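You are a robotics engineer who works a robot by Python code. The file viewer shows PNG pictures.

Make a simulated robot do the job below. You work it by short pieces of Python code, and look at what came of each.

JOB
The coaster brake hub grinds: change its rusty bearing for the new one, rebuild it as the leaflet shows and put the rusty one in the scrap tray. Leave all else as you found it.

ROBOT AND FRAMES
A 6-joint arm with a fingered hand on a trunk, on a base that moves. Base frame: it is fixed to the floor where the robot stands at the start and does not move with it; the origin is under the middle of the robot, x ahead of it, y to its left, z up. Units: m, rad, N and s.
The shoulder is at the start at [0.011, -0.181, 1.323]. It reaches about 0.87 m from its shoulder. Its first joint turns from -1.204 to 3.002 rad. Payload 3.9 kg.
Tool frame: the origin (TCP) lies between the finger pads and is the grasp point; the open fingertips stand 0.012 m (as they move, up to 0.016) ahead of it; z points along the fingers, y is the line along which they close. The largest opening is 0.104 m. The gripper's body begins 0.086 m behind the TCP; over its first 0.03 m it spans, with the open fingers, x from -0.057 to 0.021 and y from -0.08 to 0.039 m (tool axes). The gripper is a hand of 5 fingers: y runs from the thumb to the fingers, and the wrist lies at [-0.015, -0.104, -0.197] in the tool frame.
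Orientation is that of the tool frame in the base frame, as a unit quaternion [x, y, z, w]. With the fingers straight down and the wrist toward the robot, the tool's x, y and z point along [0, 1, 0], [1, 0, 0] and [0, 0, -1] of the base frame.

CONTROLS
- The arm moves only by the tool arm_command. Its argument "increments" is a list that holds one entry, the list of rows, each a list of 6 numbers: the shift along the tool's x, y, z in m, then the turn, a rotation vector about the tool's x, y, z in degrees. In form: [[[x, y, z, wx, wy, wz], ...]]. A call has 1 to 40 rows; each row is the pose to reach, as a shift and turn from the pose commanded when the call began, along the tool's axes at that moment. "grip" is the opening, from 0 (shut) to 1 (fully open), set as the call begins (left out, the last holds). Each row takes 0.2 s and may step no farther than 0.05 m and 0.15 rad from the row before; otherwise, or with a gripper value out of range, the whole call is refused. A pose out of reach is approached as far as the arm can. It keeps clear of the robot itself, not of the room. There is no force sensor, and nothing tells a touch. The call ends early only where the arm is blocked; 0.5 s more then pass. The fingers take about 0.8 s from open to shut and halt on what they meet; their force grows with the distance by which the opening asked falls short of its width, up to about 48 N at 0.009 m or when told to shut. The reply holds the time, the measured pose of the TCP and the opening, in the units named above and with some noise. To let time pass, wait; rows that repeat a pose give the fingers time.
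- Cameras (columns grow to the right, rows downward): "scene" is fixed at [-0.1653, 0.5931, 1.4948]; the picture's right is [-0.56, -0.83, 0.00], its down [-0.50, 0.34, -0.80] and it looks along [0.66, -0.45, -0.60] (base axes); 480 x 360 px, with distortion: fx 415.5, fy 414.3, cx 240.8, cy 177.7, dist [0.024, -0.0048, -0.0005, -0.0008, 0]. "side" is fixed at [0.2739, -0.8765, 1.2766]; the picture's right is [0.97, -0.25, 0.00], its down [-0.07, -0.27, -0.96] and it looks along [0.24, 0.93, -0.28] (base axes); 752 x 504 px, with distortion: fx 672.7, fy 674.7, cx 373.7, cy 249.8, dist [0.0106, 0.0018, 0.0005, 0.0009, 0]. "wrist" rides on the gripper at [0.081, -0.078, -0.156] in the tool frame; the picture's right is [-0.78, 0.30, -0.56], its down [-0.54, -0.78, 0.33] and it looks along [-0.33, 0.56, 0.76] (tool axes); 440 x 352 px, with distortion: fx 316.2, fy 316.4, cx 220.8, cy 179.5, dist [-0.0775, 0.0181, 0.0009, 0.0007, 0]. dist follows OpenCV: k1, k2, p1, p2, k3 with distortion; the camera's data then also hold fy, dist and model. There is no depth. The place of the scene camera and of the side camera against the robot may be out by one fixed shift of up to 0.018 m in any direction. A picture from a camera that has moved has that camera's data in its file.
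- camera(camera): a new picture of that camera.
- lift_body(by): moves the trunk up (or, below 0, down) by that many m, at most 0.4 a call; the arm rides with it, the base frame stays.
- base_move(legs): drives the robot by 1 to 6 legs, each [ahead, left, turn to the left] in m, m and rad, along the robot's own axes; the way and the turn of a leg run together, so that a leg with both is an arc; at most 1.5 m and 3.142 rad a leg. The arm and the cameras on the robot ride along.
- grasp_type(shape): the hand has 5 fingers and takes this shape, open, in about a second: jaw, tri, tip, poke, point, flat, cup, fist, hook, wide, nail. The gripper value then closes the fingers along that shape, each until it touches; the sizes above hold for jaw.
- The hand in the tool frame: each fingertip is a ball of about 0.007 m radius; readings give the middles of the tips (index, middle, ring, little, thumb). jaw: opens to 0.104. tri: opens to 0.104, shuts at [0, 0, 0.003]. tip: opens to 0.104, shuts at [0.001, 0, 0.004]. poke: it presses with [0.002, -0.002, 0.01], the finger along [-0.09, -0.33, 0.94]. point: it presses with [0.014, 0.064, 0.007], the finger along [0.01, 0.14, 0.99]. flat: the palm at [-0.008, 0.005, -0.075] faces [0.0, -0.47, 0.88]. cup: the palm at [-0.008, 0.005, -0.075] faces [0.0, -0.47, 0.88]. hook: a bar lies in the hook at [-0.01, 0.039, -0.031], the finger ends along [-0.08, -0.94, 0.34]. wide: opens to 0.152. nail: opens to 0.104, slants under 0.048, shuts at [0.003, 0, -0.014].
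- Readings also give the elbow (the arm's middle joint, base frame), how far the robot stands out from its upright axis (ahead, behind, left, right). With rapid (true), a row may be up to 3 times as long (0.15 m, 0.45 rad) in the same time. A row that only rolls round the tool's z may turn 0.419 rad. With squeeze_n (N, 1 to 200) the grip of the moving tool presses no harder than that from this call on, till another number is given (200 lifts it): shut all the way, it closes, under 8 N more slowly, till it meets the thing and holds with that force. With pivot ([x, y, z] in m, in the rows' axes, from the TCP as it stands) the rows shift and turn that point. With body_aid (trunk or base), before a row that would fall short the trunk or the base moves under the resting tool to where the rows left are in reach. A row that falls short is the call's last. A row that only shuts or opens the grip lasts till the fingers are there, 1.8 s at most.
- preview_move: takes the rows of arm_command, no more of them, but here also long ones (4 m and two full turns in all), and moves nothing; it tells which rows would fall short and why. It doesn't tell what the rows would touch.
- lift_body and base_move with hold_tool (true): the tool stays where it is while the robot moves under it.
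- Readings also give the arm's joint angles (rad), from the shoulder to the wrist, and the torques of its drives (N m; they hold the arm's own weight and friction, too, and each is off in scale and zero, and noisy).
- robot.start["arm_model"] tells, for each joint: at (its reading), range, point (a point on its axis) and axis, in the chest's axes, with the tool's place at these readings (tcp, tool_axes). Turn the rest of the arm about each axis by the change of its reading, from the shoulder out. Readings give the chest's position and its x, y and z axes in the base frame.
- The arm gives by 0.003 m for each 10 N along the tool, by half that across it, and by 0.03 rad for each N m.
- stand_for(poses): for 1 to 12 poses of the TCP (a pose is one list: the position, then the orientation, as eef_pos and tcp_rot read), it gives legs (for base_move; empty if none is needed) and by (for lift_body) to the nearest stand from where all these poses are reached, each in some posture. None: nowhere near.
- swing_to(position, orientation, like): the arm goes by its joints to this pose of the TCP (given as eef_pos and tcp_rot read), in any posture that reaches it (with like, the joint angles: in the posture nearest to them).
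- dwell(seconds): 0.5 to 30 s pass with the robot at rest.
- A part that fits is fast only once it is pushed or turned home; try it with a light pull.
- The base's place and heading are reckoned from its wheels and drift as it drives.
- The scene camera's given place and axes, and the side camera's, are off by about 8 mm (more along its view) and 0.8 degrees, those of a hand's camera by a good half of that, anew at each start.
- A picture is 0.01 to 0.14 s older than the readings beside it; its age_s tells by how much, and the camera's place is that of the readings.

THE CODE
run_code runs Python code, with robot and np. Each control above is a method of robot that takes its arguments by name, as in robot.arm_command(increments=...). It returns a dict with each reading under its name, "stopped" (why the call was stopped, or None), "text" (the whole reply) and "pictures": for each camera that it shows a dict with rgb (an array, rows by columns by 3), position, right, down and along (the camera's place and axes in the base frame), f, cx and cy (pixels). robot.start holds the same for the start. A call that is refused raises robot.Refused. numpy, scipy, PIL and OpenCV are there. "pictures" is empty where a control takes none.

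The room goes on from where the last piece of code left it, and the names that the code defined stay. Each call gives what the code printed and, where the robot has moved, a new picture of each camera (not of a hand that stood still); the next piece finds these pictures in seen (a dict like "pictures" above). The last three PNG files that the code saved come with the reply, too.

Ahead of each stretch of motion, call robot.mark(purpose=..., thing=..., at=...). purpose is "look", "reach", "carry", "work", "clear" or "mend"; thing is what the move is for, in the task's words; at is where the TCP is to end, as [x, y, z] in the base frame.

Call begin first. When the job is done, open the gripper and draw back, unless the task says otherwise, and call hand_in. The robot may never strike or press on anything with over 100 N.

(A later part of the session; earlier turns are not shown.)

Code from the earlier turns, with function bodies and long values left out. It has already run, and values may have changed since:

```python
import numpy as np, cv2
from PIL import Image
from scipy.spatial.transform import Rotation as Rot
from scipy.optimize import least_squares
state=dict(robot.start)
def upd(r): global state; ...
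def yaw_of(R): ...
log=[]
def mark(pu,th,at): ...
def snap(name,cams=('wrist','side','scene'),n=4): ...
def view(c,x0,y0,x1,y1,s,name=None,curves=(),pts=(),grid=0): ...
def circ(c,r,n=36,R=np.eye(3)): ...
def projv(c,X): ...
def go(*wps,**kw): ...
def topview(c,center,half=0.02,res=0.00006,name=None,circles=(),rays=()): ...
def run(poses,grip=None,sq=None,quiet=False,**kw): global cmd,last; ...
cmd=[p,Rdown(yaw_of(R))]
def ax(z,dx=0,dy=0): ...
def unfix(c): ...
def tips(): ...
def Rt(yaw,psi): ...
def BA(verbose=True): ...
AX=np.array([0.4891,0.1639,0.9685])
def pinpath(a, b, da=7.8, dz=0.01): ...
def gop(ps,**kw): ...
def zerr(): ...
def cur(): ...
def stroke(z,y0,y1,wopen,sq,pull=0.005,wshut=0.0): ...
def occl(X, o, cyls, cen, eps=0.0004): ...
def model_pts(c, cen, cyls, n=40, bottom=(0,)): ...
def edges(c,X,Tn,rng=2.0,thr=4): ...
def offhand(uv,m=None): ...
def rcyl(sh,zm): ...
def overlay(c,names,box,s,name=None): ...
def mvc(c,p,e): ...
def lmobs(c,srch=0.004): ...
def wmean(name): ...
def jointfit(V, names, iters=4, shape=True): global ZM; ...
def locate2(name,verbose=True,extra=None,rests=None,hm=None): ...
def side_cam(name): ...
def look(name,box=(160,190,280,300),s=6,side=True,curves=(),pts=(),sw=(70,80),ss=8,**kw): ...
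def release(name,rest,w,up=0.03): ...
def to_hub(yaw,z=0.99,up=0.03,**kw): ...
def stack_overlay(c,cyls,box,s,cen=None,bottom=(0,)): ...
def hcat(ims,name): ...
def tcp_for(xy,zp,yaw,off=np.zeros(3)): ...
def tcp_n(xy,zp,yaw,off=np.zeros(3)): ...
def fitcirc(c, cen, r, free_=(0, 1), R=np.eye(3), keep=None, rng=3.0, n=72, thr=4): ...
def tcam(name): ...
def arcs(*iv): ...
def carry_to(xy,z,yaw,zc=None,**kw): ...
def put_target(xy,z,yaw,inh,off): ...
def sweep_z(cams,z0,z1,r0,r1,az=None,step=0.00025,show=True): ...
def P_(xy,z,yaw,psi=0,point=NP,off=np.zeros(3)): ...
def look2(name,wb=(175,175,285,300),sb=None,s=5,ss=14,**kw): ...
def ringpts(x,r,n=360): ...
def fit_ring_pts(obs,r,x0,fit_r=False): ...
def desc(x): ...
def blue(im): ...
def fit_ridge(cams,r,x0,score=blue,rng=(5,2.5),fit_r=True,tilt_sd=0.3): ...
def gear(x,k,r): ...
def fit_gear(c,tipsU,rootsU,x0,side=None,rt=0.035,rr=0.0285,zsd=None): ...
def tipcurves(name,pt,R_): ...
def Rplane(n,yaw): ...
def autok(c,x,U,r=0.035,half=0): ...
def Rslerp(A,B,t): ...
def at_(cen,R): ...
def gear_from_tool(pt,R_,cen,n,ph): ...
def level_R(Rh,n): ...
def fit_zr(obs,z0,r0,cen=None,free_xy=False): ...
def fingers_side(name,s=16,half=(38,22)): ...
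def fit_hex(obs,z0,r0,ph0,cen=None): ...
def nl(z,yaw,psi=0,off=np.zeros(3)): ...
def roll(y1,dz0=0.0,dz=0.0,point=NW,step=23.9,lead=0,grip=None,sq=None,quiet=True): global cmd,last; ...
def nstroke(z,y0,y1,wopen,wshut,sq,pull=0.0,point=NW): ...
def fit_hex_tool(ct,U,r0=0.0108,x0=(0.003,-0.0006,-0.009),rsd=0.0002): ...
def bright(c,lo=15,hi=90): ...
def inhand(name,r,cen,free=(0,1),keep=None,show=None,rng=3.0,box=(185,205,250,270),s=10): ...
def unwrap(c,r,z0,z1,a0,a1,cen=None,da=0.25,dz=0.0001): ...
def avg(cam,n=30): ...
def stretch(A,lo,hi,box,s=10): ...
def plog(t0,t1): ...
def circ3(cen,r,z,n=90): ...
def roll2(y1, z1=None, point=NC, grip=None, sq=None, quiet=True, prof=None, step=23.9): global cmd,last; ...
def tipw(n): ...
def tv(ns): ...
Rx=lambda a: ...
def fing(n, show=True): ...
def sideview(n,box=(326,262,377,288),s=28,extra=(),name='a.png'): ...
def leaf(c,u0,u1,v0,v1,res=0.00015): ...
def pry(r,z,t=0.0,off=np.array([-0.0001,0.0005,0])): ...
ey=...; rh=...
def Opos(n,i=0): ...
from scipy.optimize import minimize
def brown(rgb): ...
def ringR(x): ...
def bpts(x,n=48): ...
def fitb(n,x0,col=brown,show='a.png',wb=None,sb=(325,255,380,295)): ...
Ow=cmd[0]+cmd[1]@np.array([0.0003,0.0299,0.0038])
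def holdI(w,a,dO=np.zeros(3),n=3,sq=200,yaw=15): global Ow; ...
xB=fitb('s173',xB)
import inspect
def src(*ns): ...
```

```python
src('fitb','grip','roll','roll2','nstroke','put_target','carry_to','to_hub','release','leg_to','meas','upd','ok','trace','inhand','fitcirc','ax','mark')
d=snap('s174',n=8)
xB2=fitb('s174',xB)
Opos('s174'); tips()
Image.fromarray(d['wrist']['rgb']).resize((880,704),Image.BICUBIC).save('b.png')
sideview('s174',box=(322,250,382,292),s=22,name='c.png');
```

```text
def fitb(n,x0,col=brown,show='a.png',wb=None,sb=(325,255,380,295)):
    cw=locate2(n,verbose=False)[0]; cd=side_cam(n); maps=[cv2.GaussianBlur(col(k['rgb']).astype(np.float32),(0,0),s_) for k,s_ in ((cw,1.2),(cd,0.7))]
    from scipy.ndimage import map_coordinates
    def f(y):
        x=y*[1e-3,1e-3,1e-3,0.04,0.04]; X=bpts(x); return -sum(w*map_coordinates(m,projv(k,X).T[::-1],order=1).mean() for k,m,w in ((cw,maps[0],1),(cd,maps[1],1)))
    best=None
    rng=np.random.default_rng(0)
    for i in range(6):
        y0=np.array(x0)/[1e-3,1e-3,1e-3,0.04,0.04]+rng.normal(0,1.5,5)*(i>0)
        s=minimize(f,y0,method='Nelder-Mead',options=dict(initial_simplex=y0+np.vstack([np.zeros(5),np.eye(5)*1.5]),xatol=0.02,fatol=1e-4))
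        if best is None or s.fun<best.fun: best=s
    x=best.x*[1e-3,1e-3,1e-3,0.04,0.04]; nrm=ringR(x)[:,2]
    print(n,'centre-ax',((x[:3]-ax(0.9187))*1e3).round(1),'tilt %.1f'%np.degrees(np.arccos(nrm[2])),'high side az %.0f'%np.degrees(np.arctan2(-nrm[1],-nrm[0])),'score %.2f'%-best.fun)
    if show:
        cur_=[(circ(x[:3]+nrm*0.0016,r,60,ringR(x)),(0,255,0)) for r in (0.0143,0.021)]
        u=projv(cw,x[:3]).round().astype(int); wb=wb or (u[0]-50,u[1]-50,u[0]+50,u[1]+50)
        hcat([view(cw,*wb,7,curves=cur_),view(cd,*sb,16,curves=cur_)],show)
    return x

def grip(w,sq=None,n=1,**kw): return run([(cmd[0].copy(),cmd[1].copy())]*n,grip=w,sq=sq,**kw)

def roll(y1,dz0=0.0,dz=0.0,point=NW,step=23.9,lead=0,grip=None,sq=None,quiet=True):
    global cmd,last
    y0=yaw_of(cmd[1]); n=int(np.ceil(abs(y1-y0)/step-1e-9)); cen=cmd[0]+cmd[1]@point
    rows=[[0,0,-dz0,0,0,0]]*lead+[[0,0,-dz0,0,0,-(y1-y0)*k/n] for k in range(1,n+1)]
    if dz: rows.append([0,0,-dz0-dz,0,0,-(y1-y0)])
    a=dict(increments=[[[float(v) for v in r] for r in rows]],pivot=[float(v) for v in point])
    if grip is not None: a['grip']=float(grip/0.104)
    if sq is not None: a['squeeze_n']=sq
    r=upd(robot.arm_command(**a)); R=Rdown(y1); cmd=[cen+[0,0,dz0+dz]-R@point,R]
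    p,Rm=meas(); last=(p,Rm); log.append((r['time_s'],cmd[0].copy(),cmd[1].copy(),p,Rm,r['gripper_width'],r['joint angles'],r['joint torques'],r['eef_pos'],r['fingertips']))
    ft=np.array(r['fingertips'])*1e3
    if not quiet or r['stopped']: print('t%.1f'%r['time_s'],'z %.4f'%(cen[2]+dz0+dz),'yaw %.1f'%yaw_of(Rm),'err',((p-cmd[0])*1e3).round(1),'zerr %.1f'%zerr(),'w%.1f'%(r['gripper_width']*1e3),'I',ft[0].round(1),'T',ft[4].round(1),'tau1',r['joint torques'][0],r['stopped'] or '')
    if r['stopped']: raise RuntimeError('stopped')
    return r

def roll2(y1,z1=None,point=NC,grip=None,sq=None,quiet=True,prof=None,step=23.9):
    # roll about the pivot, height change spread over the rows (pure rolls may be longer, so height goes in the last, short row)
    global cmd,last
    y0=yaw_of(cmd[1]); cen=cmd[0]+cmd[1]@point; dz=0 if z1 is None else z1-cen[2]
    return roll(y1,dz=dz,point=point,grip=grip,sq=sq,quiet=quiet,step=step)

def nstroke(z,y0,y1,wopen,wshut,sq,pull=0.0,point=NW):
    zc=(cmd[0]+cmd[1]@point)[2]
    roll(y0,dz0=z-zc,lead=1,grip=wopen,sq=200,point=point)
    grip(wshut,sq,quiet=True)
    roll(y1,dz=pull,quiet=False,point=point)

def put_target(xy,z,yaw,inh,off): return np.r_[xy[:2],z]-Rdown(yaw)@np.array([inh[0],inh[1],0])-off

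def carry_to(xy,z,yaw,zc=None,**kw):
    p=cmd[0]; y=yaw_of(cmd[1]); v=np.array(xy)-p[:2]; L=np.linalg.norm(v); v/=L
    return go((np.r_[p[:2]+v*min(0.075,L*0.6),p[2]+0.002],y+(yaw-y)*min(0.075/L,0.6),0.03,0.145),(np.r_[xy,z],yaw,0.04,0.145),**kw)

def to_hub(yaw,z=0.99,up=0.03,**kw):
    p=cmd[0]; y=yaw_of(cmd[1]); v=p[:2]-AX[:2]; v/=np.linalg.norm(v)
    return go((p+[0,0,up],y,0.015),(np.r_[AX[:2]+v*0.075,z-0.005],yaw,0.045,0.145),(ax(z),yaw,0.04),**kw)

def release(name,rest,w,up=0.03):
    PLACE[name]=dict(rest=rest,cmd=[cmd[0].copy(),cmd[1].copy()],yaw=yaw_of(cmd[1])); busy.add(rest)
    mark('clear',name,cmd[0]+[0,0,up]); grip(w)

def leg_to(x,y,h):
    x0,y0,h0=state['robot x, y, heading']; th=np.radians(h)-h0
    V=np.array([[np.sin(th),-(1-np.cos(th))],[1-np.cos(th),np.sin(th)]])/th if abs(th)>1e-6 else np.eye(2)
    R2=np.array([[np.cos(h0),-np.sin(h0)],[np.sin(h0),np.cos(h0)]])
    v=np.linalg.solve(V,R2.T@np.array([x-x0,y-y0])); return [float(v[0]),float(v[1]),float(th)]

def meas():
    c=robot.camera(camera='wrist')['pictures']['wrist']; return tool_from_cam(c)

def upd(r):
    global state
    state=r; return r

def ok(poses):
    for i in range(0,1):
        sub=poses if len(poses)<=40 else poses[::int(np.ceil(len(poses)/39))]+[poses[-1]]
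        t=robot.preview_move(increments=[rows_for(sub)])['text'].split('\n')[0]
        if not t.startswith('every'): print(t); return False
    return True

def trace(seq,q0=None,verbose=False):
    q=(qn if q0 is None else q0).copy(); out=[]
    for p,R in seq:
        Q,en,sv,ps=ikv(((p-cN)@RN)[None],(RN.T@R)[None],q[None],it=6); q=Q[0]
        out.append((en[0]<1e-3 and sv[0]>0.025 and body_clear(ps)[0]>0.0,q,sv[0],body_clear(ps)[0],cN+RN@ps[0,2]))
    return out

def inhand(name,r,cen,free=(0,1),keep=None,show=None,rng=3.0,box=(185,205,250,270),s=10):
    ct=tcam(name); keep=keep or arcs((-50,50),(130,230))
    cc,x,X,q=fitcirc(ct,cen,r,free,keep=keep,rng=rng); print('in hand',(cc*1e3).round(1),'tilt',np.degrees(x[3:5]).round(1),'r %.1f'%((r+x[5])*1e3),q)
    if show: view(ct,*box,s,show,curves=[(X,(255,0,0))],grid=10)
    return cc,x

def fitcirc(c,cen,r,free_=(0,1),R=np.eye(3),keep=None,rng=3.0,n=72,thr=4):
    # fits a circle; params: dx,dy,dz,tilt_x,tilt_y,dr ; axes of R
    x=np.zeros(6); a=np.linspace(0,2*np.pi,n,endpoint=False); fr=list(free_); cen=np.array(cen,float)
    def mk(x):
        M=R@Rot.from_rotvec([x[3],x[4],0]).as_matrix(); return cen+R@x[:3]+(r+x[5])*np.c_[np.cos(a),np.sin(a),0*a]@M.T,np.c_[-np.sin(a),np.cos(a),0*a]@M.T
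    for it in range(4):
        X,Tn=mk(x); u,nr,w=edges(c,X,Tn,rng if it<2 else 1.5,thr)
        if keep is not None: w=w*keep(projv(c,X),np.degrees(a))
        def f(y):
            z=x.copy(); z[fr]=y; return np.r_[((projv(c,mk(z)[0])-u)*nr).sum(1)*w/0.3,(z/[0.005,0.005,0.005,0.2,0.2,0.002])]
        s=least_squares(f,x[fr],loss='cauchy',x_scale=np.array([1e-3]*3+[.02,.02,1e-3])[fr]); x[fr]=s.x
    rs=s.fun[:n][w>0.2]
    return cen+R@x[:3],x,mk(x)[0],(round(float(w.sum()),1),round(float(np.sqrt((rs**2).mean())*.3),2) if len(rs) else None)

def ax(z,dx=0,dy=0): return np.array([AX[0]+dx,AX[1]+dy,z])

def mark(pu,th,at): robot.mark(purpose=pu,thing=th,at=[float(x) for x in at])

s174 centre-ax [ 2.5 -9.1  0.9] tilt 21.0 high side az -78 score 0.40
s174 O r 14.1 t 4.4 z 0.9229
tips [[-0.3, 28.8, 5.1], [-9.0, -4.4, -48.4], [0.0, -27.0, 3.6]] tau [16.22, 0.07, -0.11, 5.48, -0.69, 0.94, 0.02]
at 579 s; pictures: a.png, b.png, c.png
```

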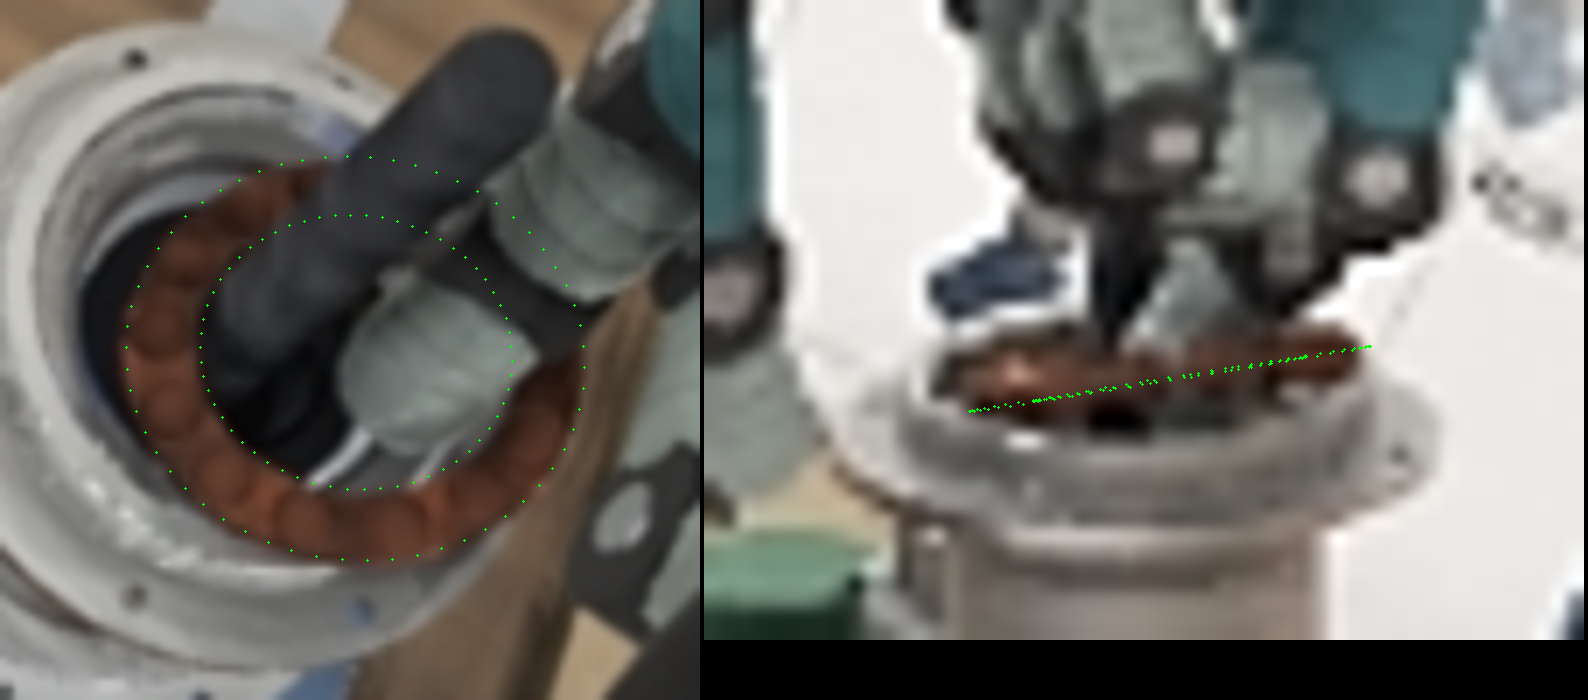

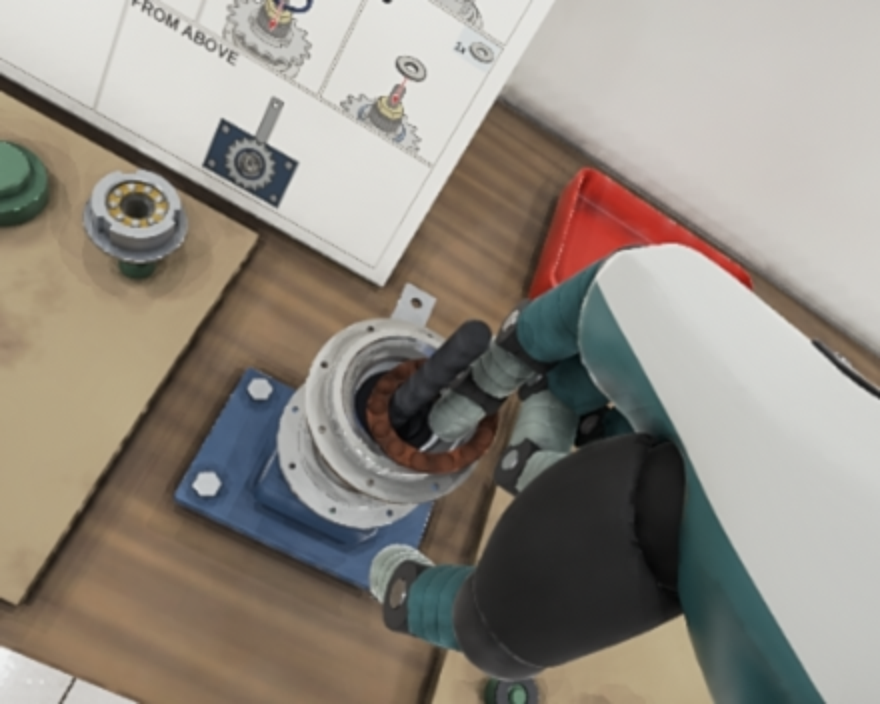

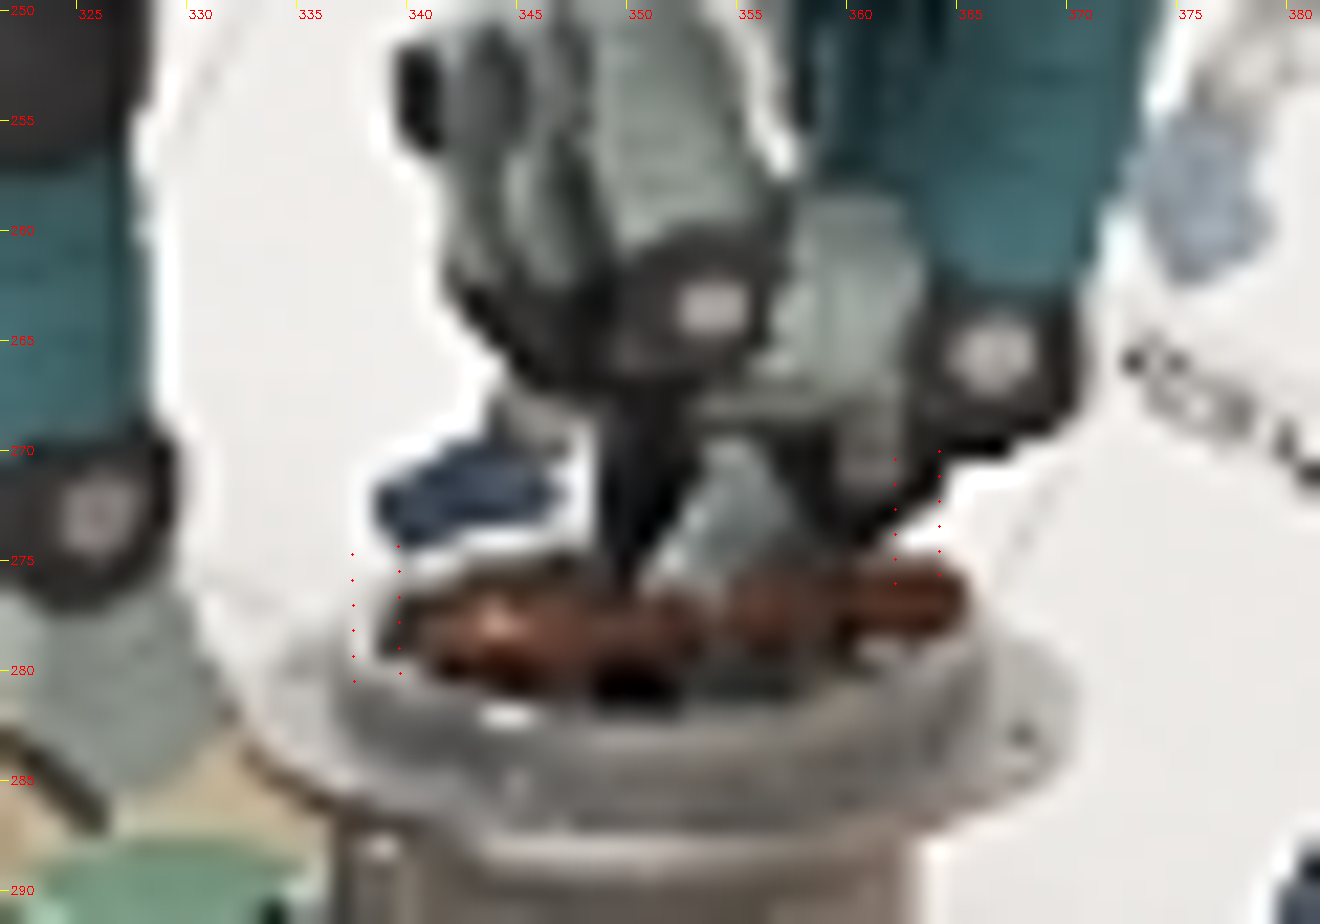

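```python
print(rh,ey,cmd[0])
p0,R0=cmd[0].copy(),cmd[1].copy()
d1=-0.0009*rh-0.0029*ey
mark('mend','rusty bearing',p0+d1+[0,0,0.026])
run([(p0+d1*0.6+[0,0,0.0012],R0),(p0+d1+[0,0,0.003],R0),(p0+d1+[0,0,0.007],R0),(p0+d1+[0,0,0.012],R0),(p0+d1+[0,0,0.019],R0),(p0+d1+[0,0,0.026],R0)])
d=snap('s175',n=6)
xB2=fitb('s175',xB); Opos('s175'); tips()
sideview('s175',box=(315,240,390,292),s=18,name='c.png');
```

```text
[ 0.1219 -0.9925 -0.    ] [0.9659 0.2588 0.    ] [0.4676 0.1427 0.9288]
t580.3 [0.4644 0.1421 0.9546] yaw 15.2 err [-0.3 -0.7 -0.3] [-0.12  0.1  -0.04] w36.9 I [-0.2 25.4  4.1] T [ -0.4 -26.5   2.3] 
s175 centre-ax [ 1.4 -7.2  1. ] tilt 20.1 high side az -87 score 0.48
s175 O r 13.9 t -1.5 z 0.9496
tips [[-0.2, 25.4, 4.1], [-9.0, -4.4, -48.4], [-0.4, -26.5, 2.3]] tau [15.33, 0.05, -0.16, 5.53, -0.68, 0.8, -0.03]
at 580 s; pictures: scene, wrist, side, a.png, c.png
```

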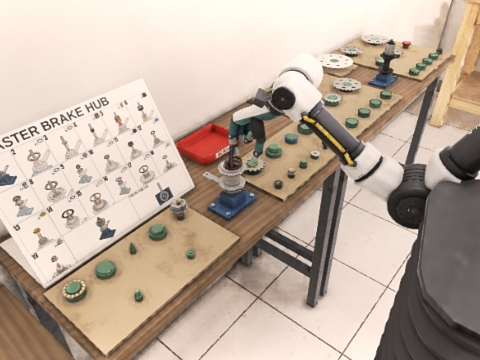

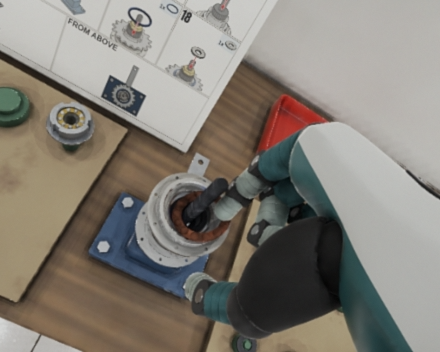

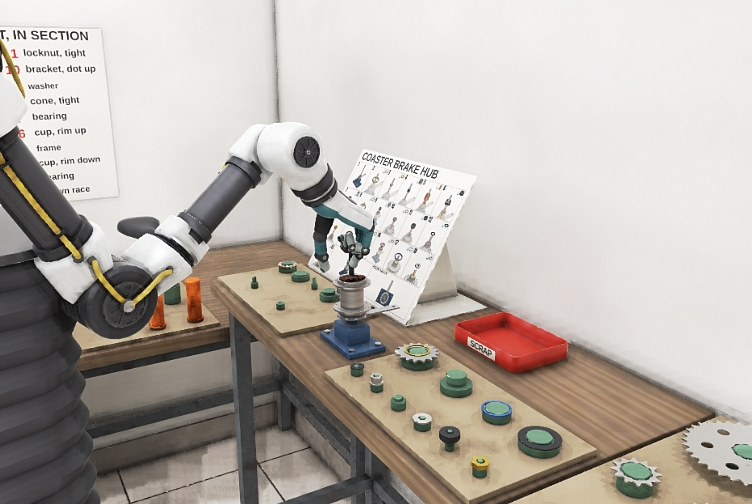

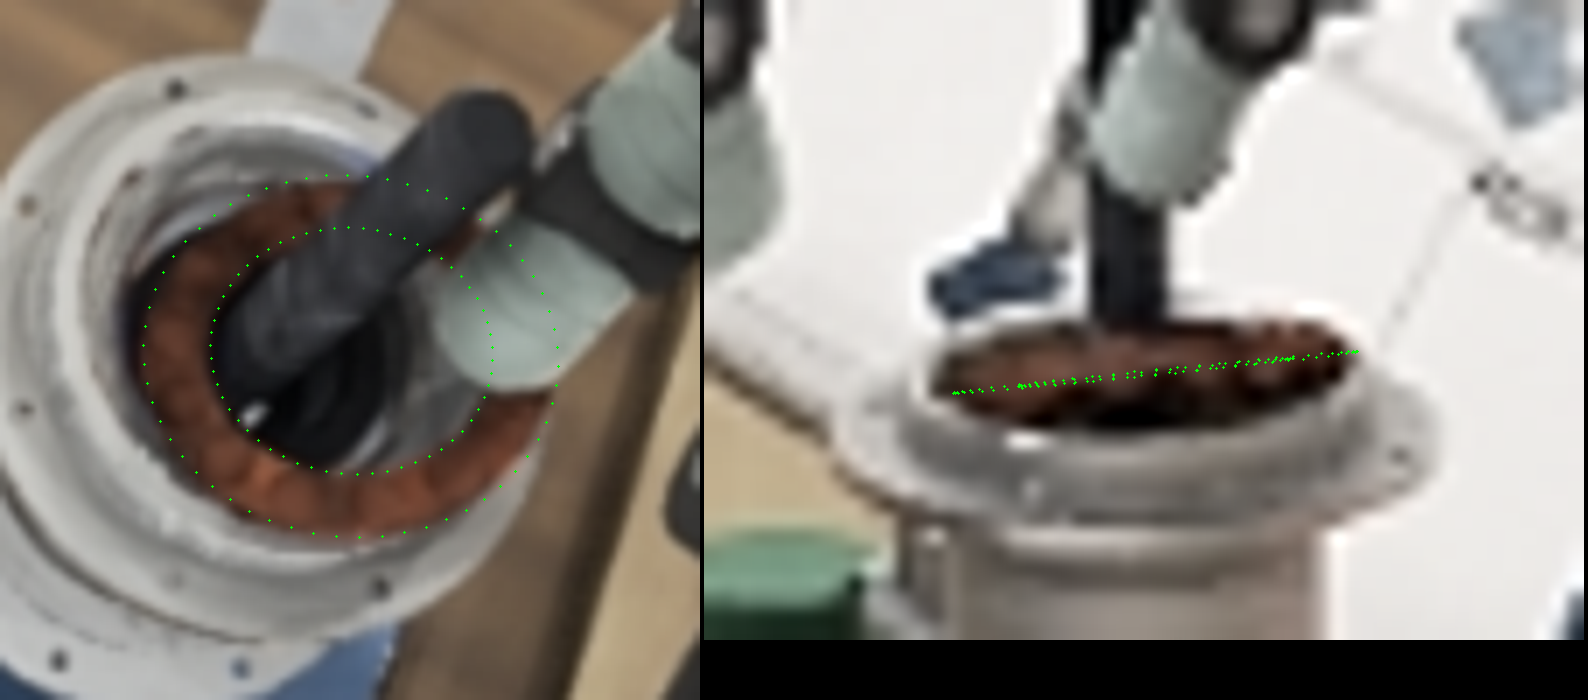

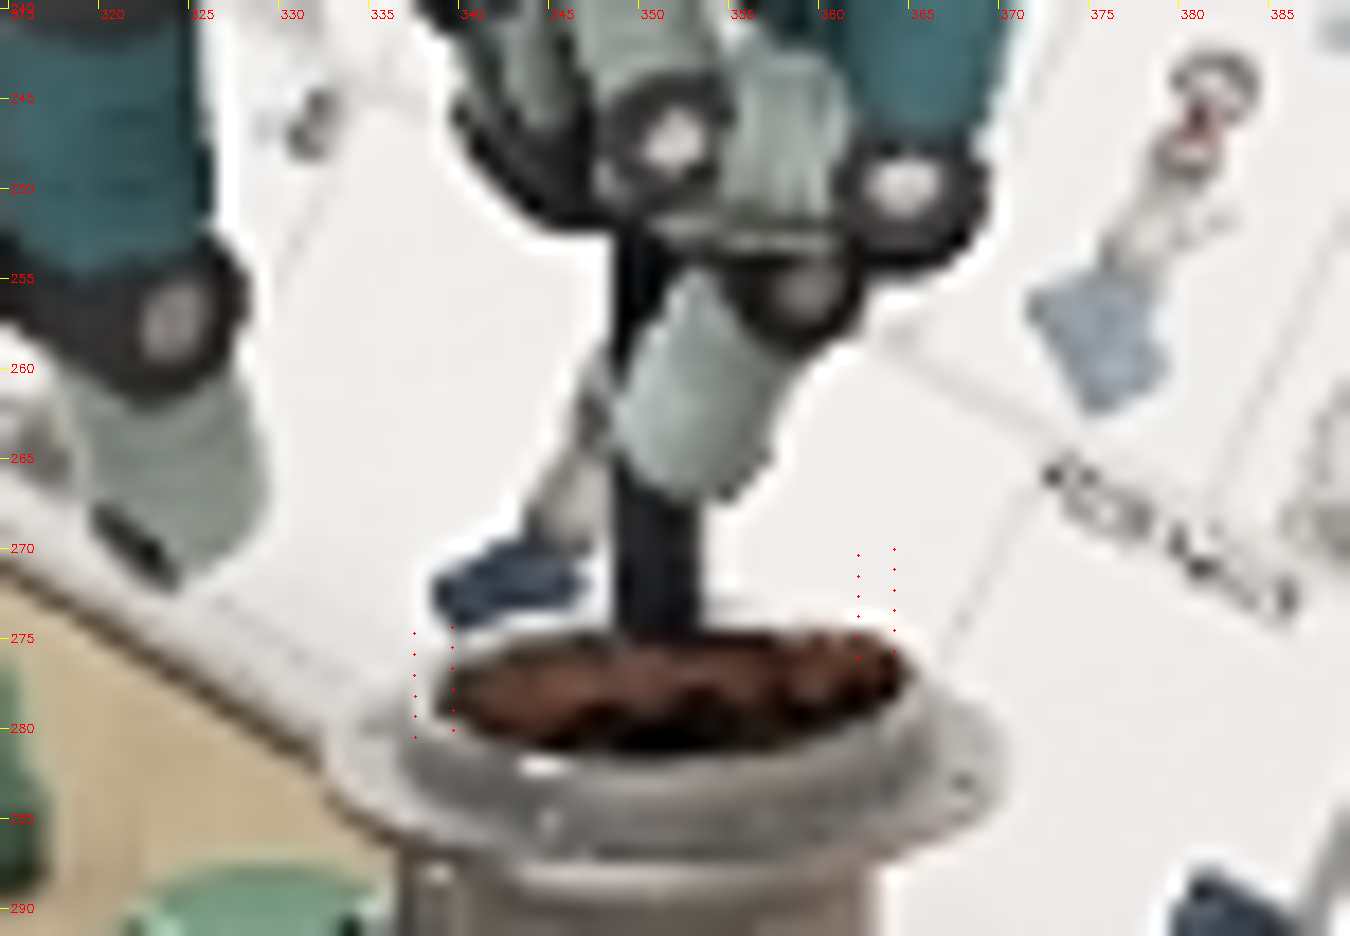

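```python
d=snap('s176',n=10)
xB3=fitb('s176',xB2,show=None); 
cw=locate2('s176')[0]; cd=side_cam('s176')
def torus_sil(c,x,Rr=0.01765,a=0.0033,n=72):
    M=ringR(x); th=np.linspace(0,2*np.pi,n,endpoint=False)
    P=x[:3]+Rr*np.c_[np.cos(th),np.sin(th),0*th]@M.T; T=np.c_[-np.sin(th),np.cos(th),0*th]@M.T
    v=P-c['position']; N=np.cross(T,v); N/=np.linalg.norm(N,axis=1)[:,None]
    return P+a*N,P-a*N,T
o,i_,T=torus_sil(cw,xB3); o2,i2,_=torus_sil(cd,xB3)
u=projv(cw,xB3[:3]).round().astype(int)
hcat([view(bright(cw,10,170),u[0]-45,u[1]-45,u[0]+45,u[1]+45,9,curves=[(o,(0,255,0)),(i_,(0,255,0)),(circ(ax(0.9187),0.022,72),(255,0,0)),(circ(ax(0.9187),0.0252,72),(255,0,0))]),
 view(cd,332,265,372,292,20,curves=[(o2,(0,255,0)),(i2,(0,255,0)),(circ(ax(0.9187),0.0252,72),(255,0,0))])],'a.png')
Image.fromarray(np.array(topview(bright(cw,15,190),np.r_[AX[:2],0.9187],half=0.035,res=0.8e-4,circles=(0.022,0.0252)))).save('b.png')
print(state['time_s'])
```

```text
s176 centre-ax [ 1.5 -7.2  0.8] tilt 20.6 high side az -83 score 0.48
s176 true [0.4651 0.1428 0.9544] yaw 15.31 -cmd [ 0.4 -0.  -0.5] sd [0.27 0.23 0.29] 16 1
580.3
at 580 s; pictures: a.png, b.png
```

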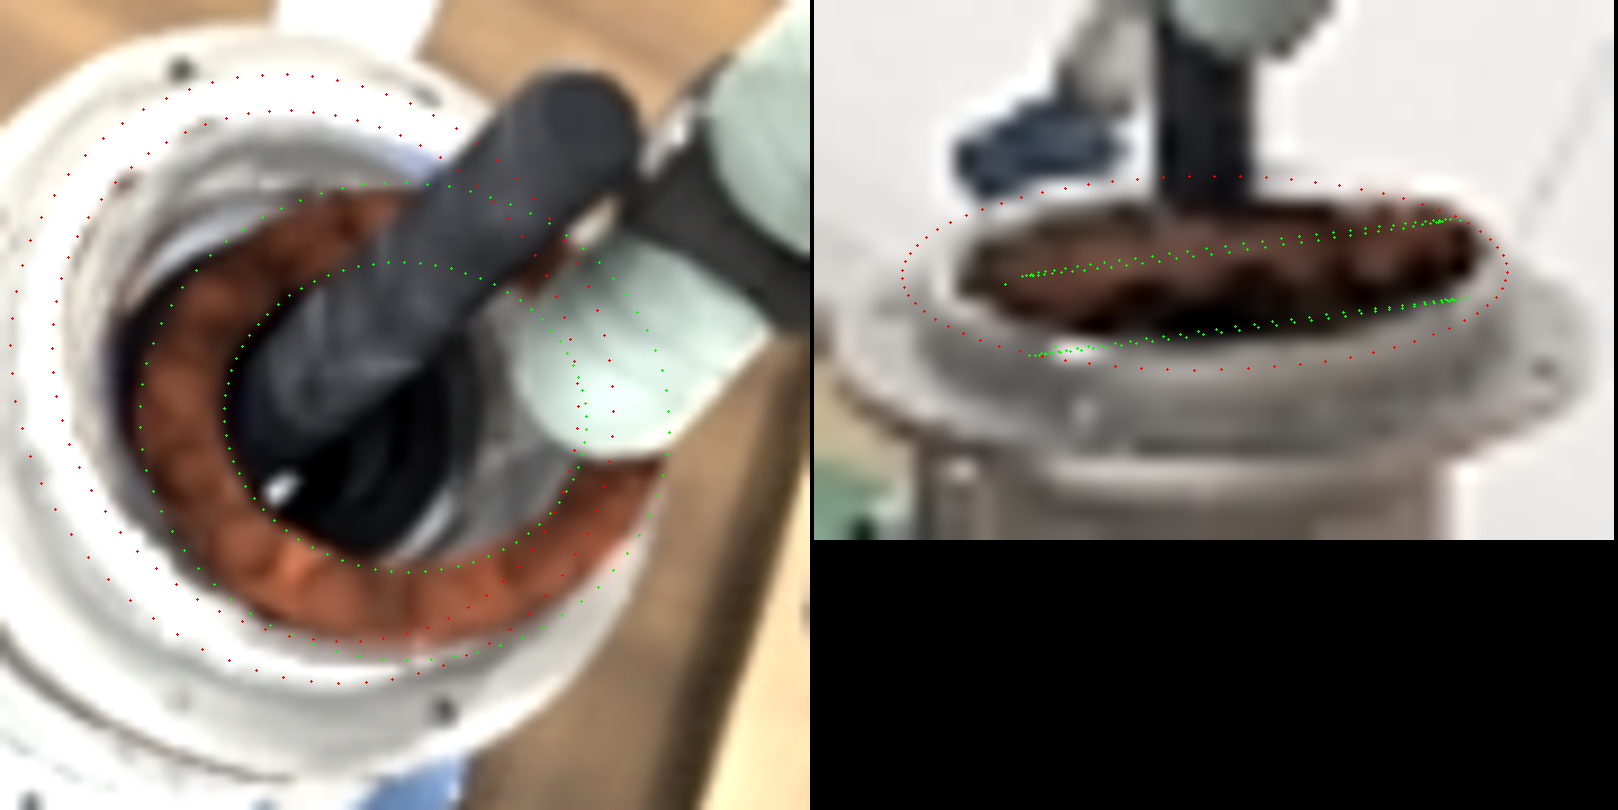

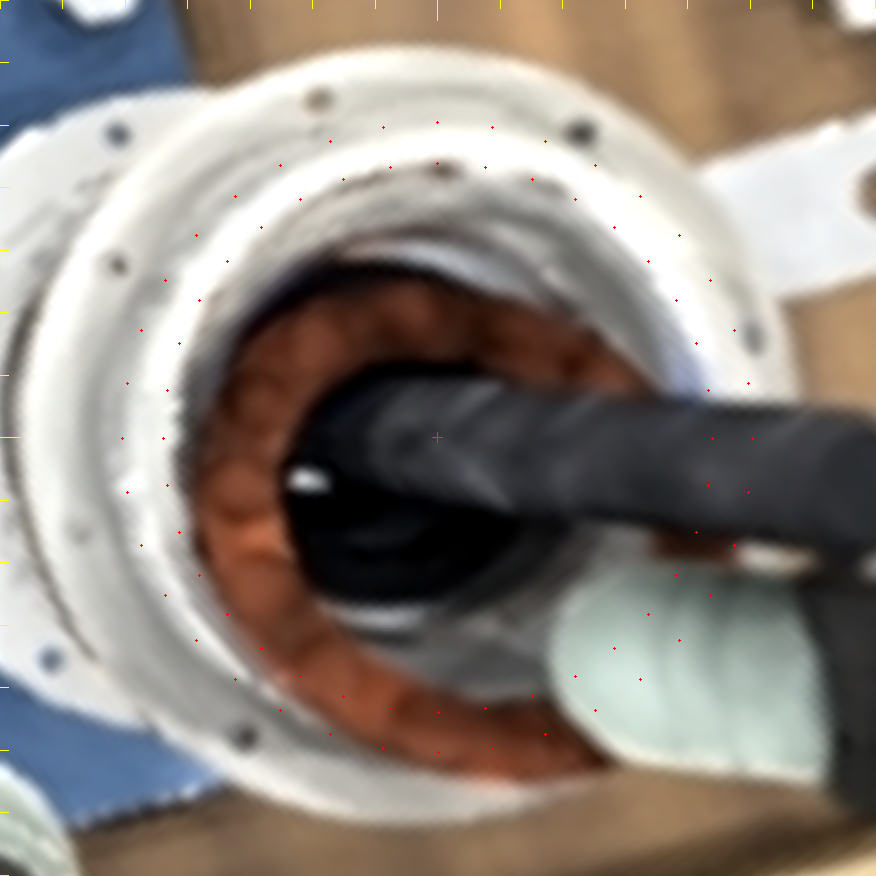

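```python
def fit_torus(cw,cd,x0,side_pts=None,a=0.0033):
    x=np.array(x0,float)
    for it in range(5):
        o,i_,T=torus_sil(cw,x,a=a); X=np.vstack([o,i_]); Tn=np.vstack([T,T])
        m=cv2.GaussianBlur(brown(cw['rgb']).astype(np.float32),(0,0),0.6)
        from scipy.ndimage import map_coordinates
        uv=projv(cw,X); cenuv=np.vstack([(projv(cw,o)+projv(cw,i_))/2]*2); nr=uv-cenuv; nr/=np.linalg.norm(nr,axis=1)[:,None]
        s=np.linspace(-4,3,36); pr=np.array([map_coordinates(m,(uv+nr*k).T[::-1],order=1) for k in s]).T
        g=-np.gradient(pr,axis=1); k=g.argmax(1); w=(pr[:,:6].mean(1)>0.25)&(g.max(1)>0.03)
        U=uv+nr*s[k][:,None]
        def f(y):
            o,i_,_=torus_sil(cw,y[:5],a=y[5]); r=[((projv(cw,np.vstack([o,i_]))-U)*nr).sum(1)*w/0.8]
            if side_pts is not None: r.append((projv(cd,y[:3])-side_pts)/0.1)
            return np.concatenate([np.ravel(k) for k in r])
        so=least_squares(f,np.r_[x,a],loss='cauchy',x_scale=[1e-3]*3+[.03,.03,1e-3]); x=so.x[:5]; a=so.x[5]
    nrm=ringR(x)[:,2]
    print('centre-ax',((x[:3]-ax(0.9187))*1e3).round(1),'tilt %.1f'%np.degrees(np.arccos(nrm[2])),'high az %.0f'%np.degrees(np.arctan2(-nrm[1],-nrm[0])),'a %.1f'%(a*1e3),w.sum(),'side',projv(cd,x[:3]).round(2))
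    return x
xa=fit_torus(cw,cd,xB3); xB4=fit_torus(cw,cd,xB3,np.array([352.0,277.85]))
o,i_,T=torus_sil(cw,xB4); o2,i2,_=torus_sil(cd,xB4)
hcat([view(bright(cw,10,170),u[0]-45,u[1]-45,u[0]+45,u[1]+45,9,curves=[(o,(0,255,0)),(i_,(0,255,0))]),
 view(cd,332,265,372,292,20,curves=[(o2,(0,255,0)),(i2,(0,255,0))])],'a.png')
for L in log:
    ft=np.array(L[9])*1e3
    if ft[0][2]<-1 and 0.028<L[5]<0.050: print('t%.0f'%L[0],L[1].round(4),'yaw %.0f'%yaw_of(L[2]),'w%.1f'%(L[5]*1e3),ft[0].round(1),ft[4].round(1),ft[1].round(1))
```

```text
centre-ax [ 2.7 -7.3 -0. ] tilt 27.5 high az -77 a 2.7 63 side [353.65 279.31]
centre-ax [ 1.5 -7.   2.5] tilt 27.3 high az -82 a 2.7 67 side [352.86 277.85]
Traceback (most recent call last):
  File "code258", line 25, in <module>
    ft=np.array(L[9])*1e3
                ~^^^
IndexError: tuple index out of range
at 580 s; pictures: a.png
```

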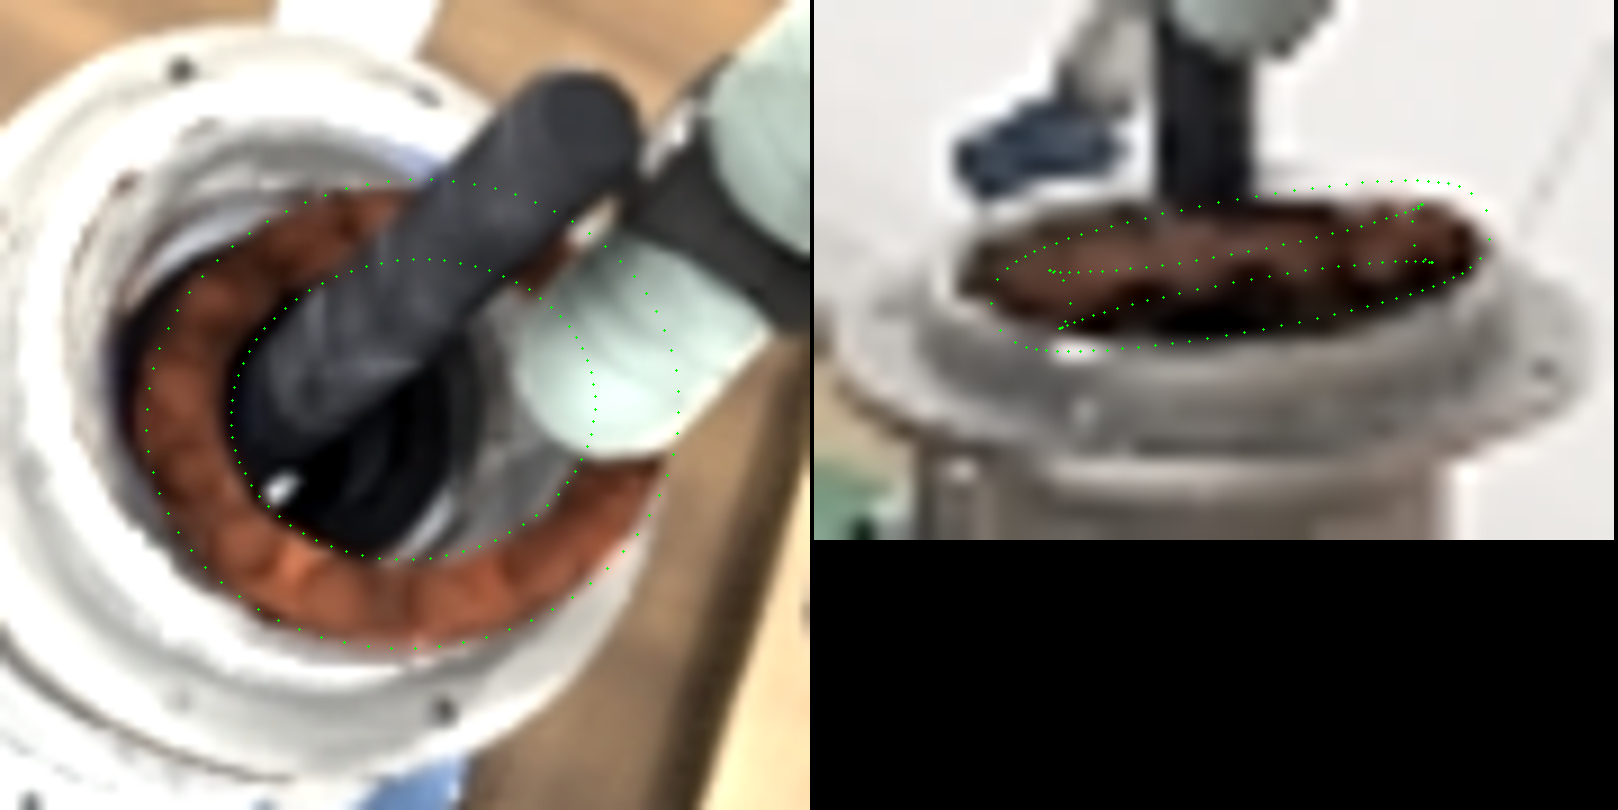

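```python
for L in log:
    if len(L)<10: continue
    ft=np.array(L[9])*1e3
    if ft[0][2]<-1 and 0.028<L[5]<0.050 and L[0]>380: print('t%.0f'%L[0],L[1].round(4),'yaw %.0f'%yaw_of(L[2]),'psi %.0f'%np.degrees(np.arcsin(L[2][2,0])),'w%.1f'%(L[5]*1e3),ft[0].round(1),ft[4].round(1),ft[1].round(1))
```

```text
t409 [0.4897 0.1599 0.9593] yaw -2 psi 0 w28.5 [  1.7  22.4 -12.6] [  1.5 -23.4 -14.5] [ -8.6  -3.9 -46.7]
t410 [0.4897 0.1599 0.9343] yaw -2 psi 0 w28.9 [  1.7  22.4 -12.6] [  1.5 -23.4 -14.5] [ -8.6  -3.9 -46.7]
t416 [0.4897 0.1599 0.9346] yaw -2 psi 0 w28.9 [  2.1  22.  -13.3] [  3.3 -22.9 -14.1] [ -8.6  -3.7 -46.5]
t422 [0.4897 0.1599 0.9349] yaw -2 psi 0 w28.2 [  1.9  22.1 -12.4] [  1.7 -22.3 -15.8] [ -9.3  -3.8 -48.7]
t426 [0.4897 0.1599 0.9353] yaw -2 psi 0 w29.5 [  1.7  22.2 -13.6] [  2.3 -23.9 -14.6] [ -8.6  -4.  -47.2]
t478 [0.4897 0.1599 0.9348] yaw -2 psi 0 w29.7 [  2.6  22.  -14.4] [  1.9 -22.8 -15.6] [ -8.5  -4.1 -46.7]
t488 [ 0.5298 -0.1961  0.8262] yaw 20 psi 0 w29.9 [  2.1  22.4 -14. ] [  2.4 -23.  -15.3] [ -8.1  -3.9 -46.9]
t492 [0.4908 0.1613 0.9365] yaw 20 psi 5 w45.5 [  0.7  30.  -13.6] [  0.3 -30.6 -15.2] [ -8.1  -3.9 -46.9]
t493 [0.4899 0.1602 0.9183] yaw 20 psi 5 w45.1 [  0.7  30.  -13.6] [  0.3 -30.6 -15.2] [ -8.1  -3.9 -46.9]
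t494 [0.4899 0.1602 0.9173] yaw 20 psi 5 w45.1 [  0.7  30.  -13.6] [  0.3 -30.6 -15.2] [ -8.1  -3.9 -46.9]
t494 [0.4899 0.1602 0.9173] yaw 20 psi 5 w36.0 [  2.3  24.  -14.4] [  2.2 -26.6 -14.1] [ -8.1  -3.9 -46.9]
t495 [0.4899 0.1602 0.9363] yaw 20 psi 5 w34.3 [  2.3  24.3 -12.8] [  1.9 -25.8 -15.5] [ -7.3  -3.3 -55.6]
t498 [0.5696 0.0437 0.836 ] yaw 20 psi 5 w34.7 [  1.9  23.6 -14.1] [  1.9 -25.8 -15.5] [ -8.4  -3.3 -54.7]
t499 [0.5693 0.0442 0.8248] yaw 20 psi 5 w34.8 [  1.9  23.6 -14.1] [  1.8 -27.4 -14.7] [ -7.6  -2.2 -54.8]
t500 [0.5693 0.0442 0.8248] yaw 20 psi 5 w45.3 [  1.7  30.1 -14.4] [  1.4 -31.7 -15.7] [ -8.4  -4.2 -50.5]
t507 [0.4896 0.1627 0.936 ] yaw 20 psi 6 w46.0 [  0.3  30.3 -12.3] [  1.1 -31.  -13.7] [ -8.1  -4.3 -53.5]
t512 [ 0.6379 -0.2159  0.829 ] yaw 20 psi 6 w43.4 [  0.3  30.3 -12.3] [  1.2 -29.6 -14.2] [ -8.1  -2.2 -58.5]
t513 [ 0.6379 -0.2169  0.817 ] yaw 20 psi 6 w43.5 [  0.3  30.3 -12.3] [  1.2 -29.6 -14.2] [ -8.1  -2.2 -58.5]
t513 [ 0.6379 -0.2169  0.8162] yaw 20 psi 6 w43.5 [  0.3  30.3 -12.3] [  1.2 -29.6 -14.2] [ -8.1  -2.2 -58.5]
t519 [0.4903 0.1622 0.9336] yaw 20 psi 5 w41.1 [  1.3  28.1 -14.5] [  1.5 -27.4 -15.9] [ -9.1  -2.6 -47.1]
t520 [0.4904 0.1617 0.9196] yaw 20 psi 5 w41.1 [  1.3  28.1 -14.5] [  1.5 -27.4 -15.9] [ -9.1  -2.6 -47.1]
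t521 [0.4904 0.1617 0.9196] yaw 20 psi 5 w30.2 [  2.3  21.5 -15. ] [  2.2 -24.3 -14.8] [ -9.   -3.4 -50.8]
t530 [0.5111 0.2969 0.8411] yaw 25 psi 5 w42.9 [  1.4  29.4 -12.7] [  1.  -30.1 -15. ] [ -9.7  -4.1 -48.2]
t533 [0.4901 0.1627 0.9288] yaw 20 psi 5 w42.7 [  1.4  29.4 -12.7] [  1.  -30.1 -15. ] [ -8.8  -3.9 -47.3]
t534 [0.4903 0.1622 0.9114] yaw 20 psi 4 w42.0 [  1.   28.2 -13.2] [  0.6 -28.6 -15.2] [ -8.8  -3.9 -47.3]
t534 [0.4903 0.1622 0.9106] yaw 20 psi 4 w42.3 [  0.6  27.6 -13.8] [  1.1 -27.8 -14.7] [ -8.8  -3.9 -47.3]
t535 [0.4903 0.1622 0.9106] yaw 20 psi 4 w41.6 [  2.4  27.9 -14.6] [  2.  -26.1 -16.5] [ -9.4  -3.7 -49.6]
t536 [0.4896 0.1619 0.9118] yaw 20 psi 4 w39.2 [  0.8  27.1 -13.8] [  2.4 -26.1 -15.6] [ -8.7  -4.1 -56.2]
t536 [0.4896 0.1619 0.9118] yaw 20 psi 4 w38.7 [  2.9  26.9 -13.1] [  2.4 -26.1 -15.6] [ -9.4  -3.3 -56.7]
t538 [0.4896 0.1619 0.9118] yaw 20 psi 4 w43.4 [  0.9  29.  -14.1] [  1.4 -26.4 -16.5] [ -9.4  -3.3 -56.7]
t539 [0.4886 0.1615 0.917 ] yaw 20 psi 4 w43.5 [  0.9  29.  -14.1] [  2.7 -30.6 -15.2] [ -8.9  -4.6 -52.5]
t540 [0.4886 0.1615 0.917 ] yaw 20 psi 4 w38.4 [  1.   27.3 -14.1] [  1.1 -27.  -15.4] [ -9.5  -3.7 -47.3]
t541 [0.4886 0.1615 0.9114] yaw 20 psi 4 w39.2 [  1.   27.3 -14.1] [  2.5 -27.5 -15.2] [ -9.5  -3.7 -47.3]
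t542 [0.4886 0.1615 0.9114] yaw 20 psi 4 w35.7 [  2.2  23.7 -14.6] [  0.7 -25.7 -14.4] [ -9.4  -4.2 -50.9]
t543 [0.4886 0.1615 0.9224] yaw 20 psi 4 w30.3 [  3.   21.7 -14.3] [  0.6 -22.8 -15.1] [ -9.   -4.5 -48.1]
t543 [0.4893 0.1621 0.9169] yaw 20 psi 4 w37.9 [  2.7  25.7 -13.1] [  1.  -27.2 -14.5] [ -8.2  -3.8 -47.2]
t544 [0.4903 0.1624 0.9112] yaw 20 psi 4 w39.1 [  1.9  26.2 -14. ] [  1.  -27.8 -14.5] [ -8.2  -3.8 -47.2]
t545 [0.4903 0.1624 0.9112] yaw 20 psi 4 w35.7 [  2.2  24.2 -13.4] [  2.3 -24.5 -15.9] [ -8.7  -3.8 -47.8]
t546 [0.4892 0.1618 0.9172] yaw 20 psi 4 w42.0 [  0.9  27.6 -14. ] [  1.1 -30.  -15. ] [ -9.1  -3.8 -47.1]
t547 [0.4904 0.1622 0.9162] yaw 20 psi 4 w36.1 [  1.6  23.2 -14.3] [  1.8 -25.  -15.1] [ -9.8  -3.8 -47.9]
t547 [0.4904 0.1622 0.9112] yaw 20 psi 4 w38.0 [  1.6  26.3 -14.4] [  1.4 -25.4 -15.1] [ -9.1  -4.4 -47.1]
t548 [0.4904 0.1622 0.9112] yaw 20 psi 4 w33.8 [  2.3  24.8 -13.3] [  2.8 -22.5 -16.2] [ -9.1  -4.4 -47.1]
t549 [0.4913 0.1607 0.9171] yaw 20 psi 7 w41.1 [  1.   26.9 -13.5] [  0.8 -29.  -14.9] [ -9.1  -4.4 -47.1]
t549 [0.4913 0.1607 0.9171] yaw 20 psi 7 w40.7 [  1.   26.9 -13.5] [  0.4 -27.6 -14.4] [ -9.1  -4.4 -47.1]
t550 [0.4913 0.1607 0.9092] yaw 20 psi 7 w40.7 [  1.   26.9 -13.5] [  1.1 -28.2 -14.9] [ -9.1  -4.4 -47.1]
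t551 [0.4913 0.1607 0.9092] yaw 20 psi 7 w37.8 [  2.6  25.9 -13.5] [  2.3 -24.9 -16.1] [ -8.5  -4.4 -48.1]
t553 [0.4889 0.1608 0.9499] yaw -4 psi 7 w42.4 [  1.7  28.3 -14.7] [  2.2 -30.3 -14.7] [ -8.5  -4.4 -48.1]
at 580 s; pictures: none, as the robot has not moved
```

```python
NB=np.array([0.0023,-0.0006,-0.0057])
cB=ax(0.9187,0.0008,-0.0080)
pH,RH=P_(cB,0.9335,8,0,NB)
mark('reach','rusty bearing',P_(cB,0.9190,8,0,NB)[0])
upd(robot.grasp_type(shape='nail'))
print(pH,cmd[0])
go((pH+[0,0,0.014],RH,0.012,0.08),(pH,RH,0.007),grip=0.043,sq=200)
c,pt,R_=look2('s177',wb=(165,180,275,300),sb=(322,245,382,292),s=7,ss=16)
tips()
```

```text
[0.4908 0.1537 0.9278] [0.4647 0.1428 0.9548]
t583.0 [0.4926 0.1529 0.9271] yaw 8.0 err [ 1.7 -0.9 -0.7] [0.14 0.06 0.01] w37.4 I [  2.3  22.1 -15.3] T [  1.2 -25.1 -14. ] 
s177 true [0.4916 0.1543 0.9269] yaw 8.09 -cmd [ 0.8  0.6 -0.9] sd [0.22 0.19 0.3 ] 12 0
tips [[2.3, 22.1, -15.3], [-9.0, -4.4, -48.4], [1.2, -25.1, -14.0]] tau [17.55, -0.68, -0.2, 5.83, -0.82, 0.91, 0.0]
at 583 s; pictures: scene, wrist, side, s177.png
```

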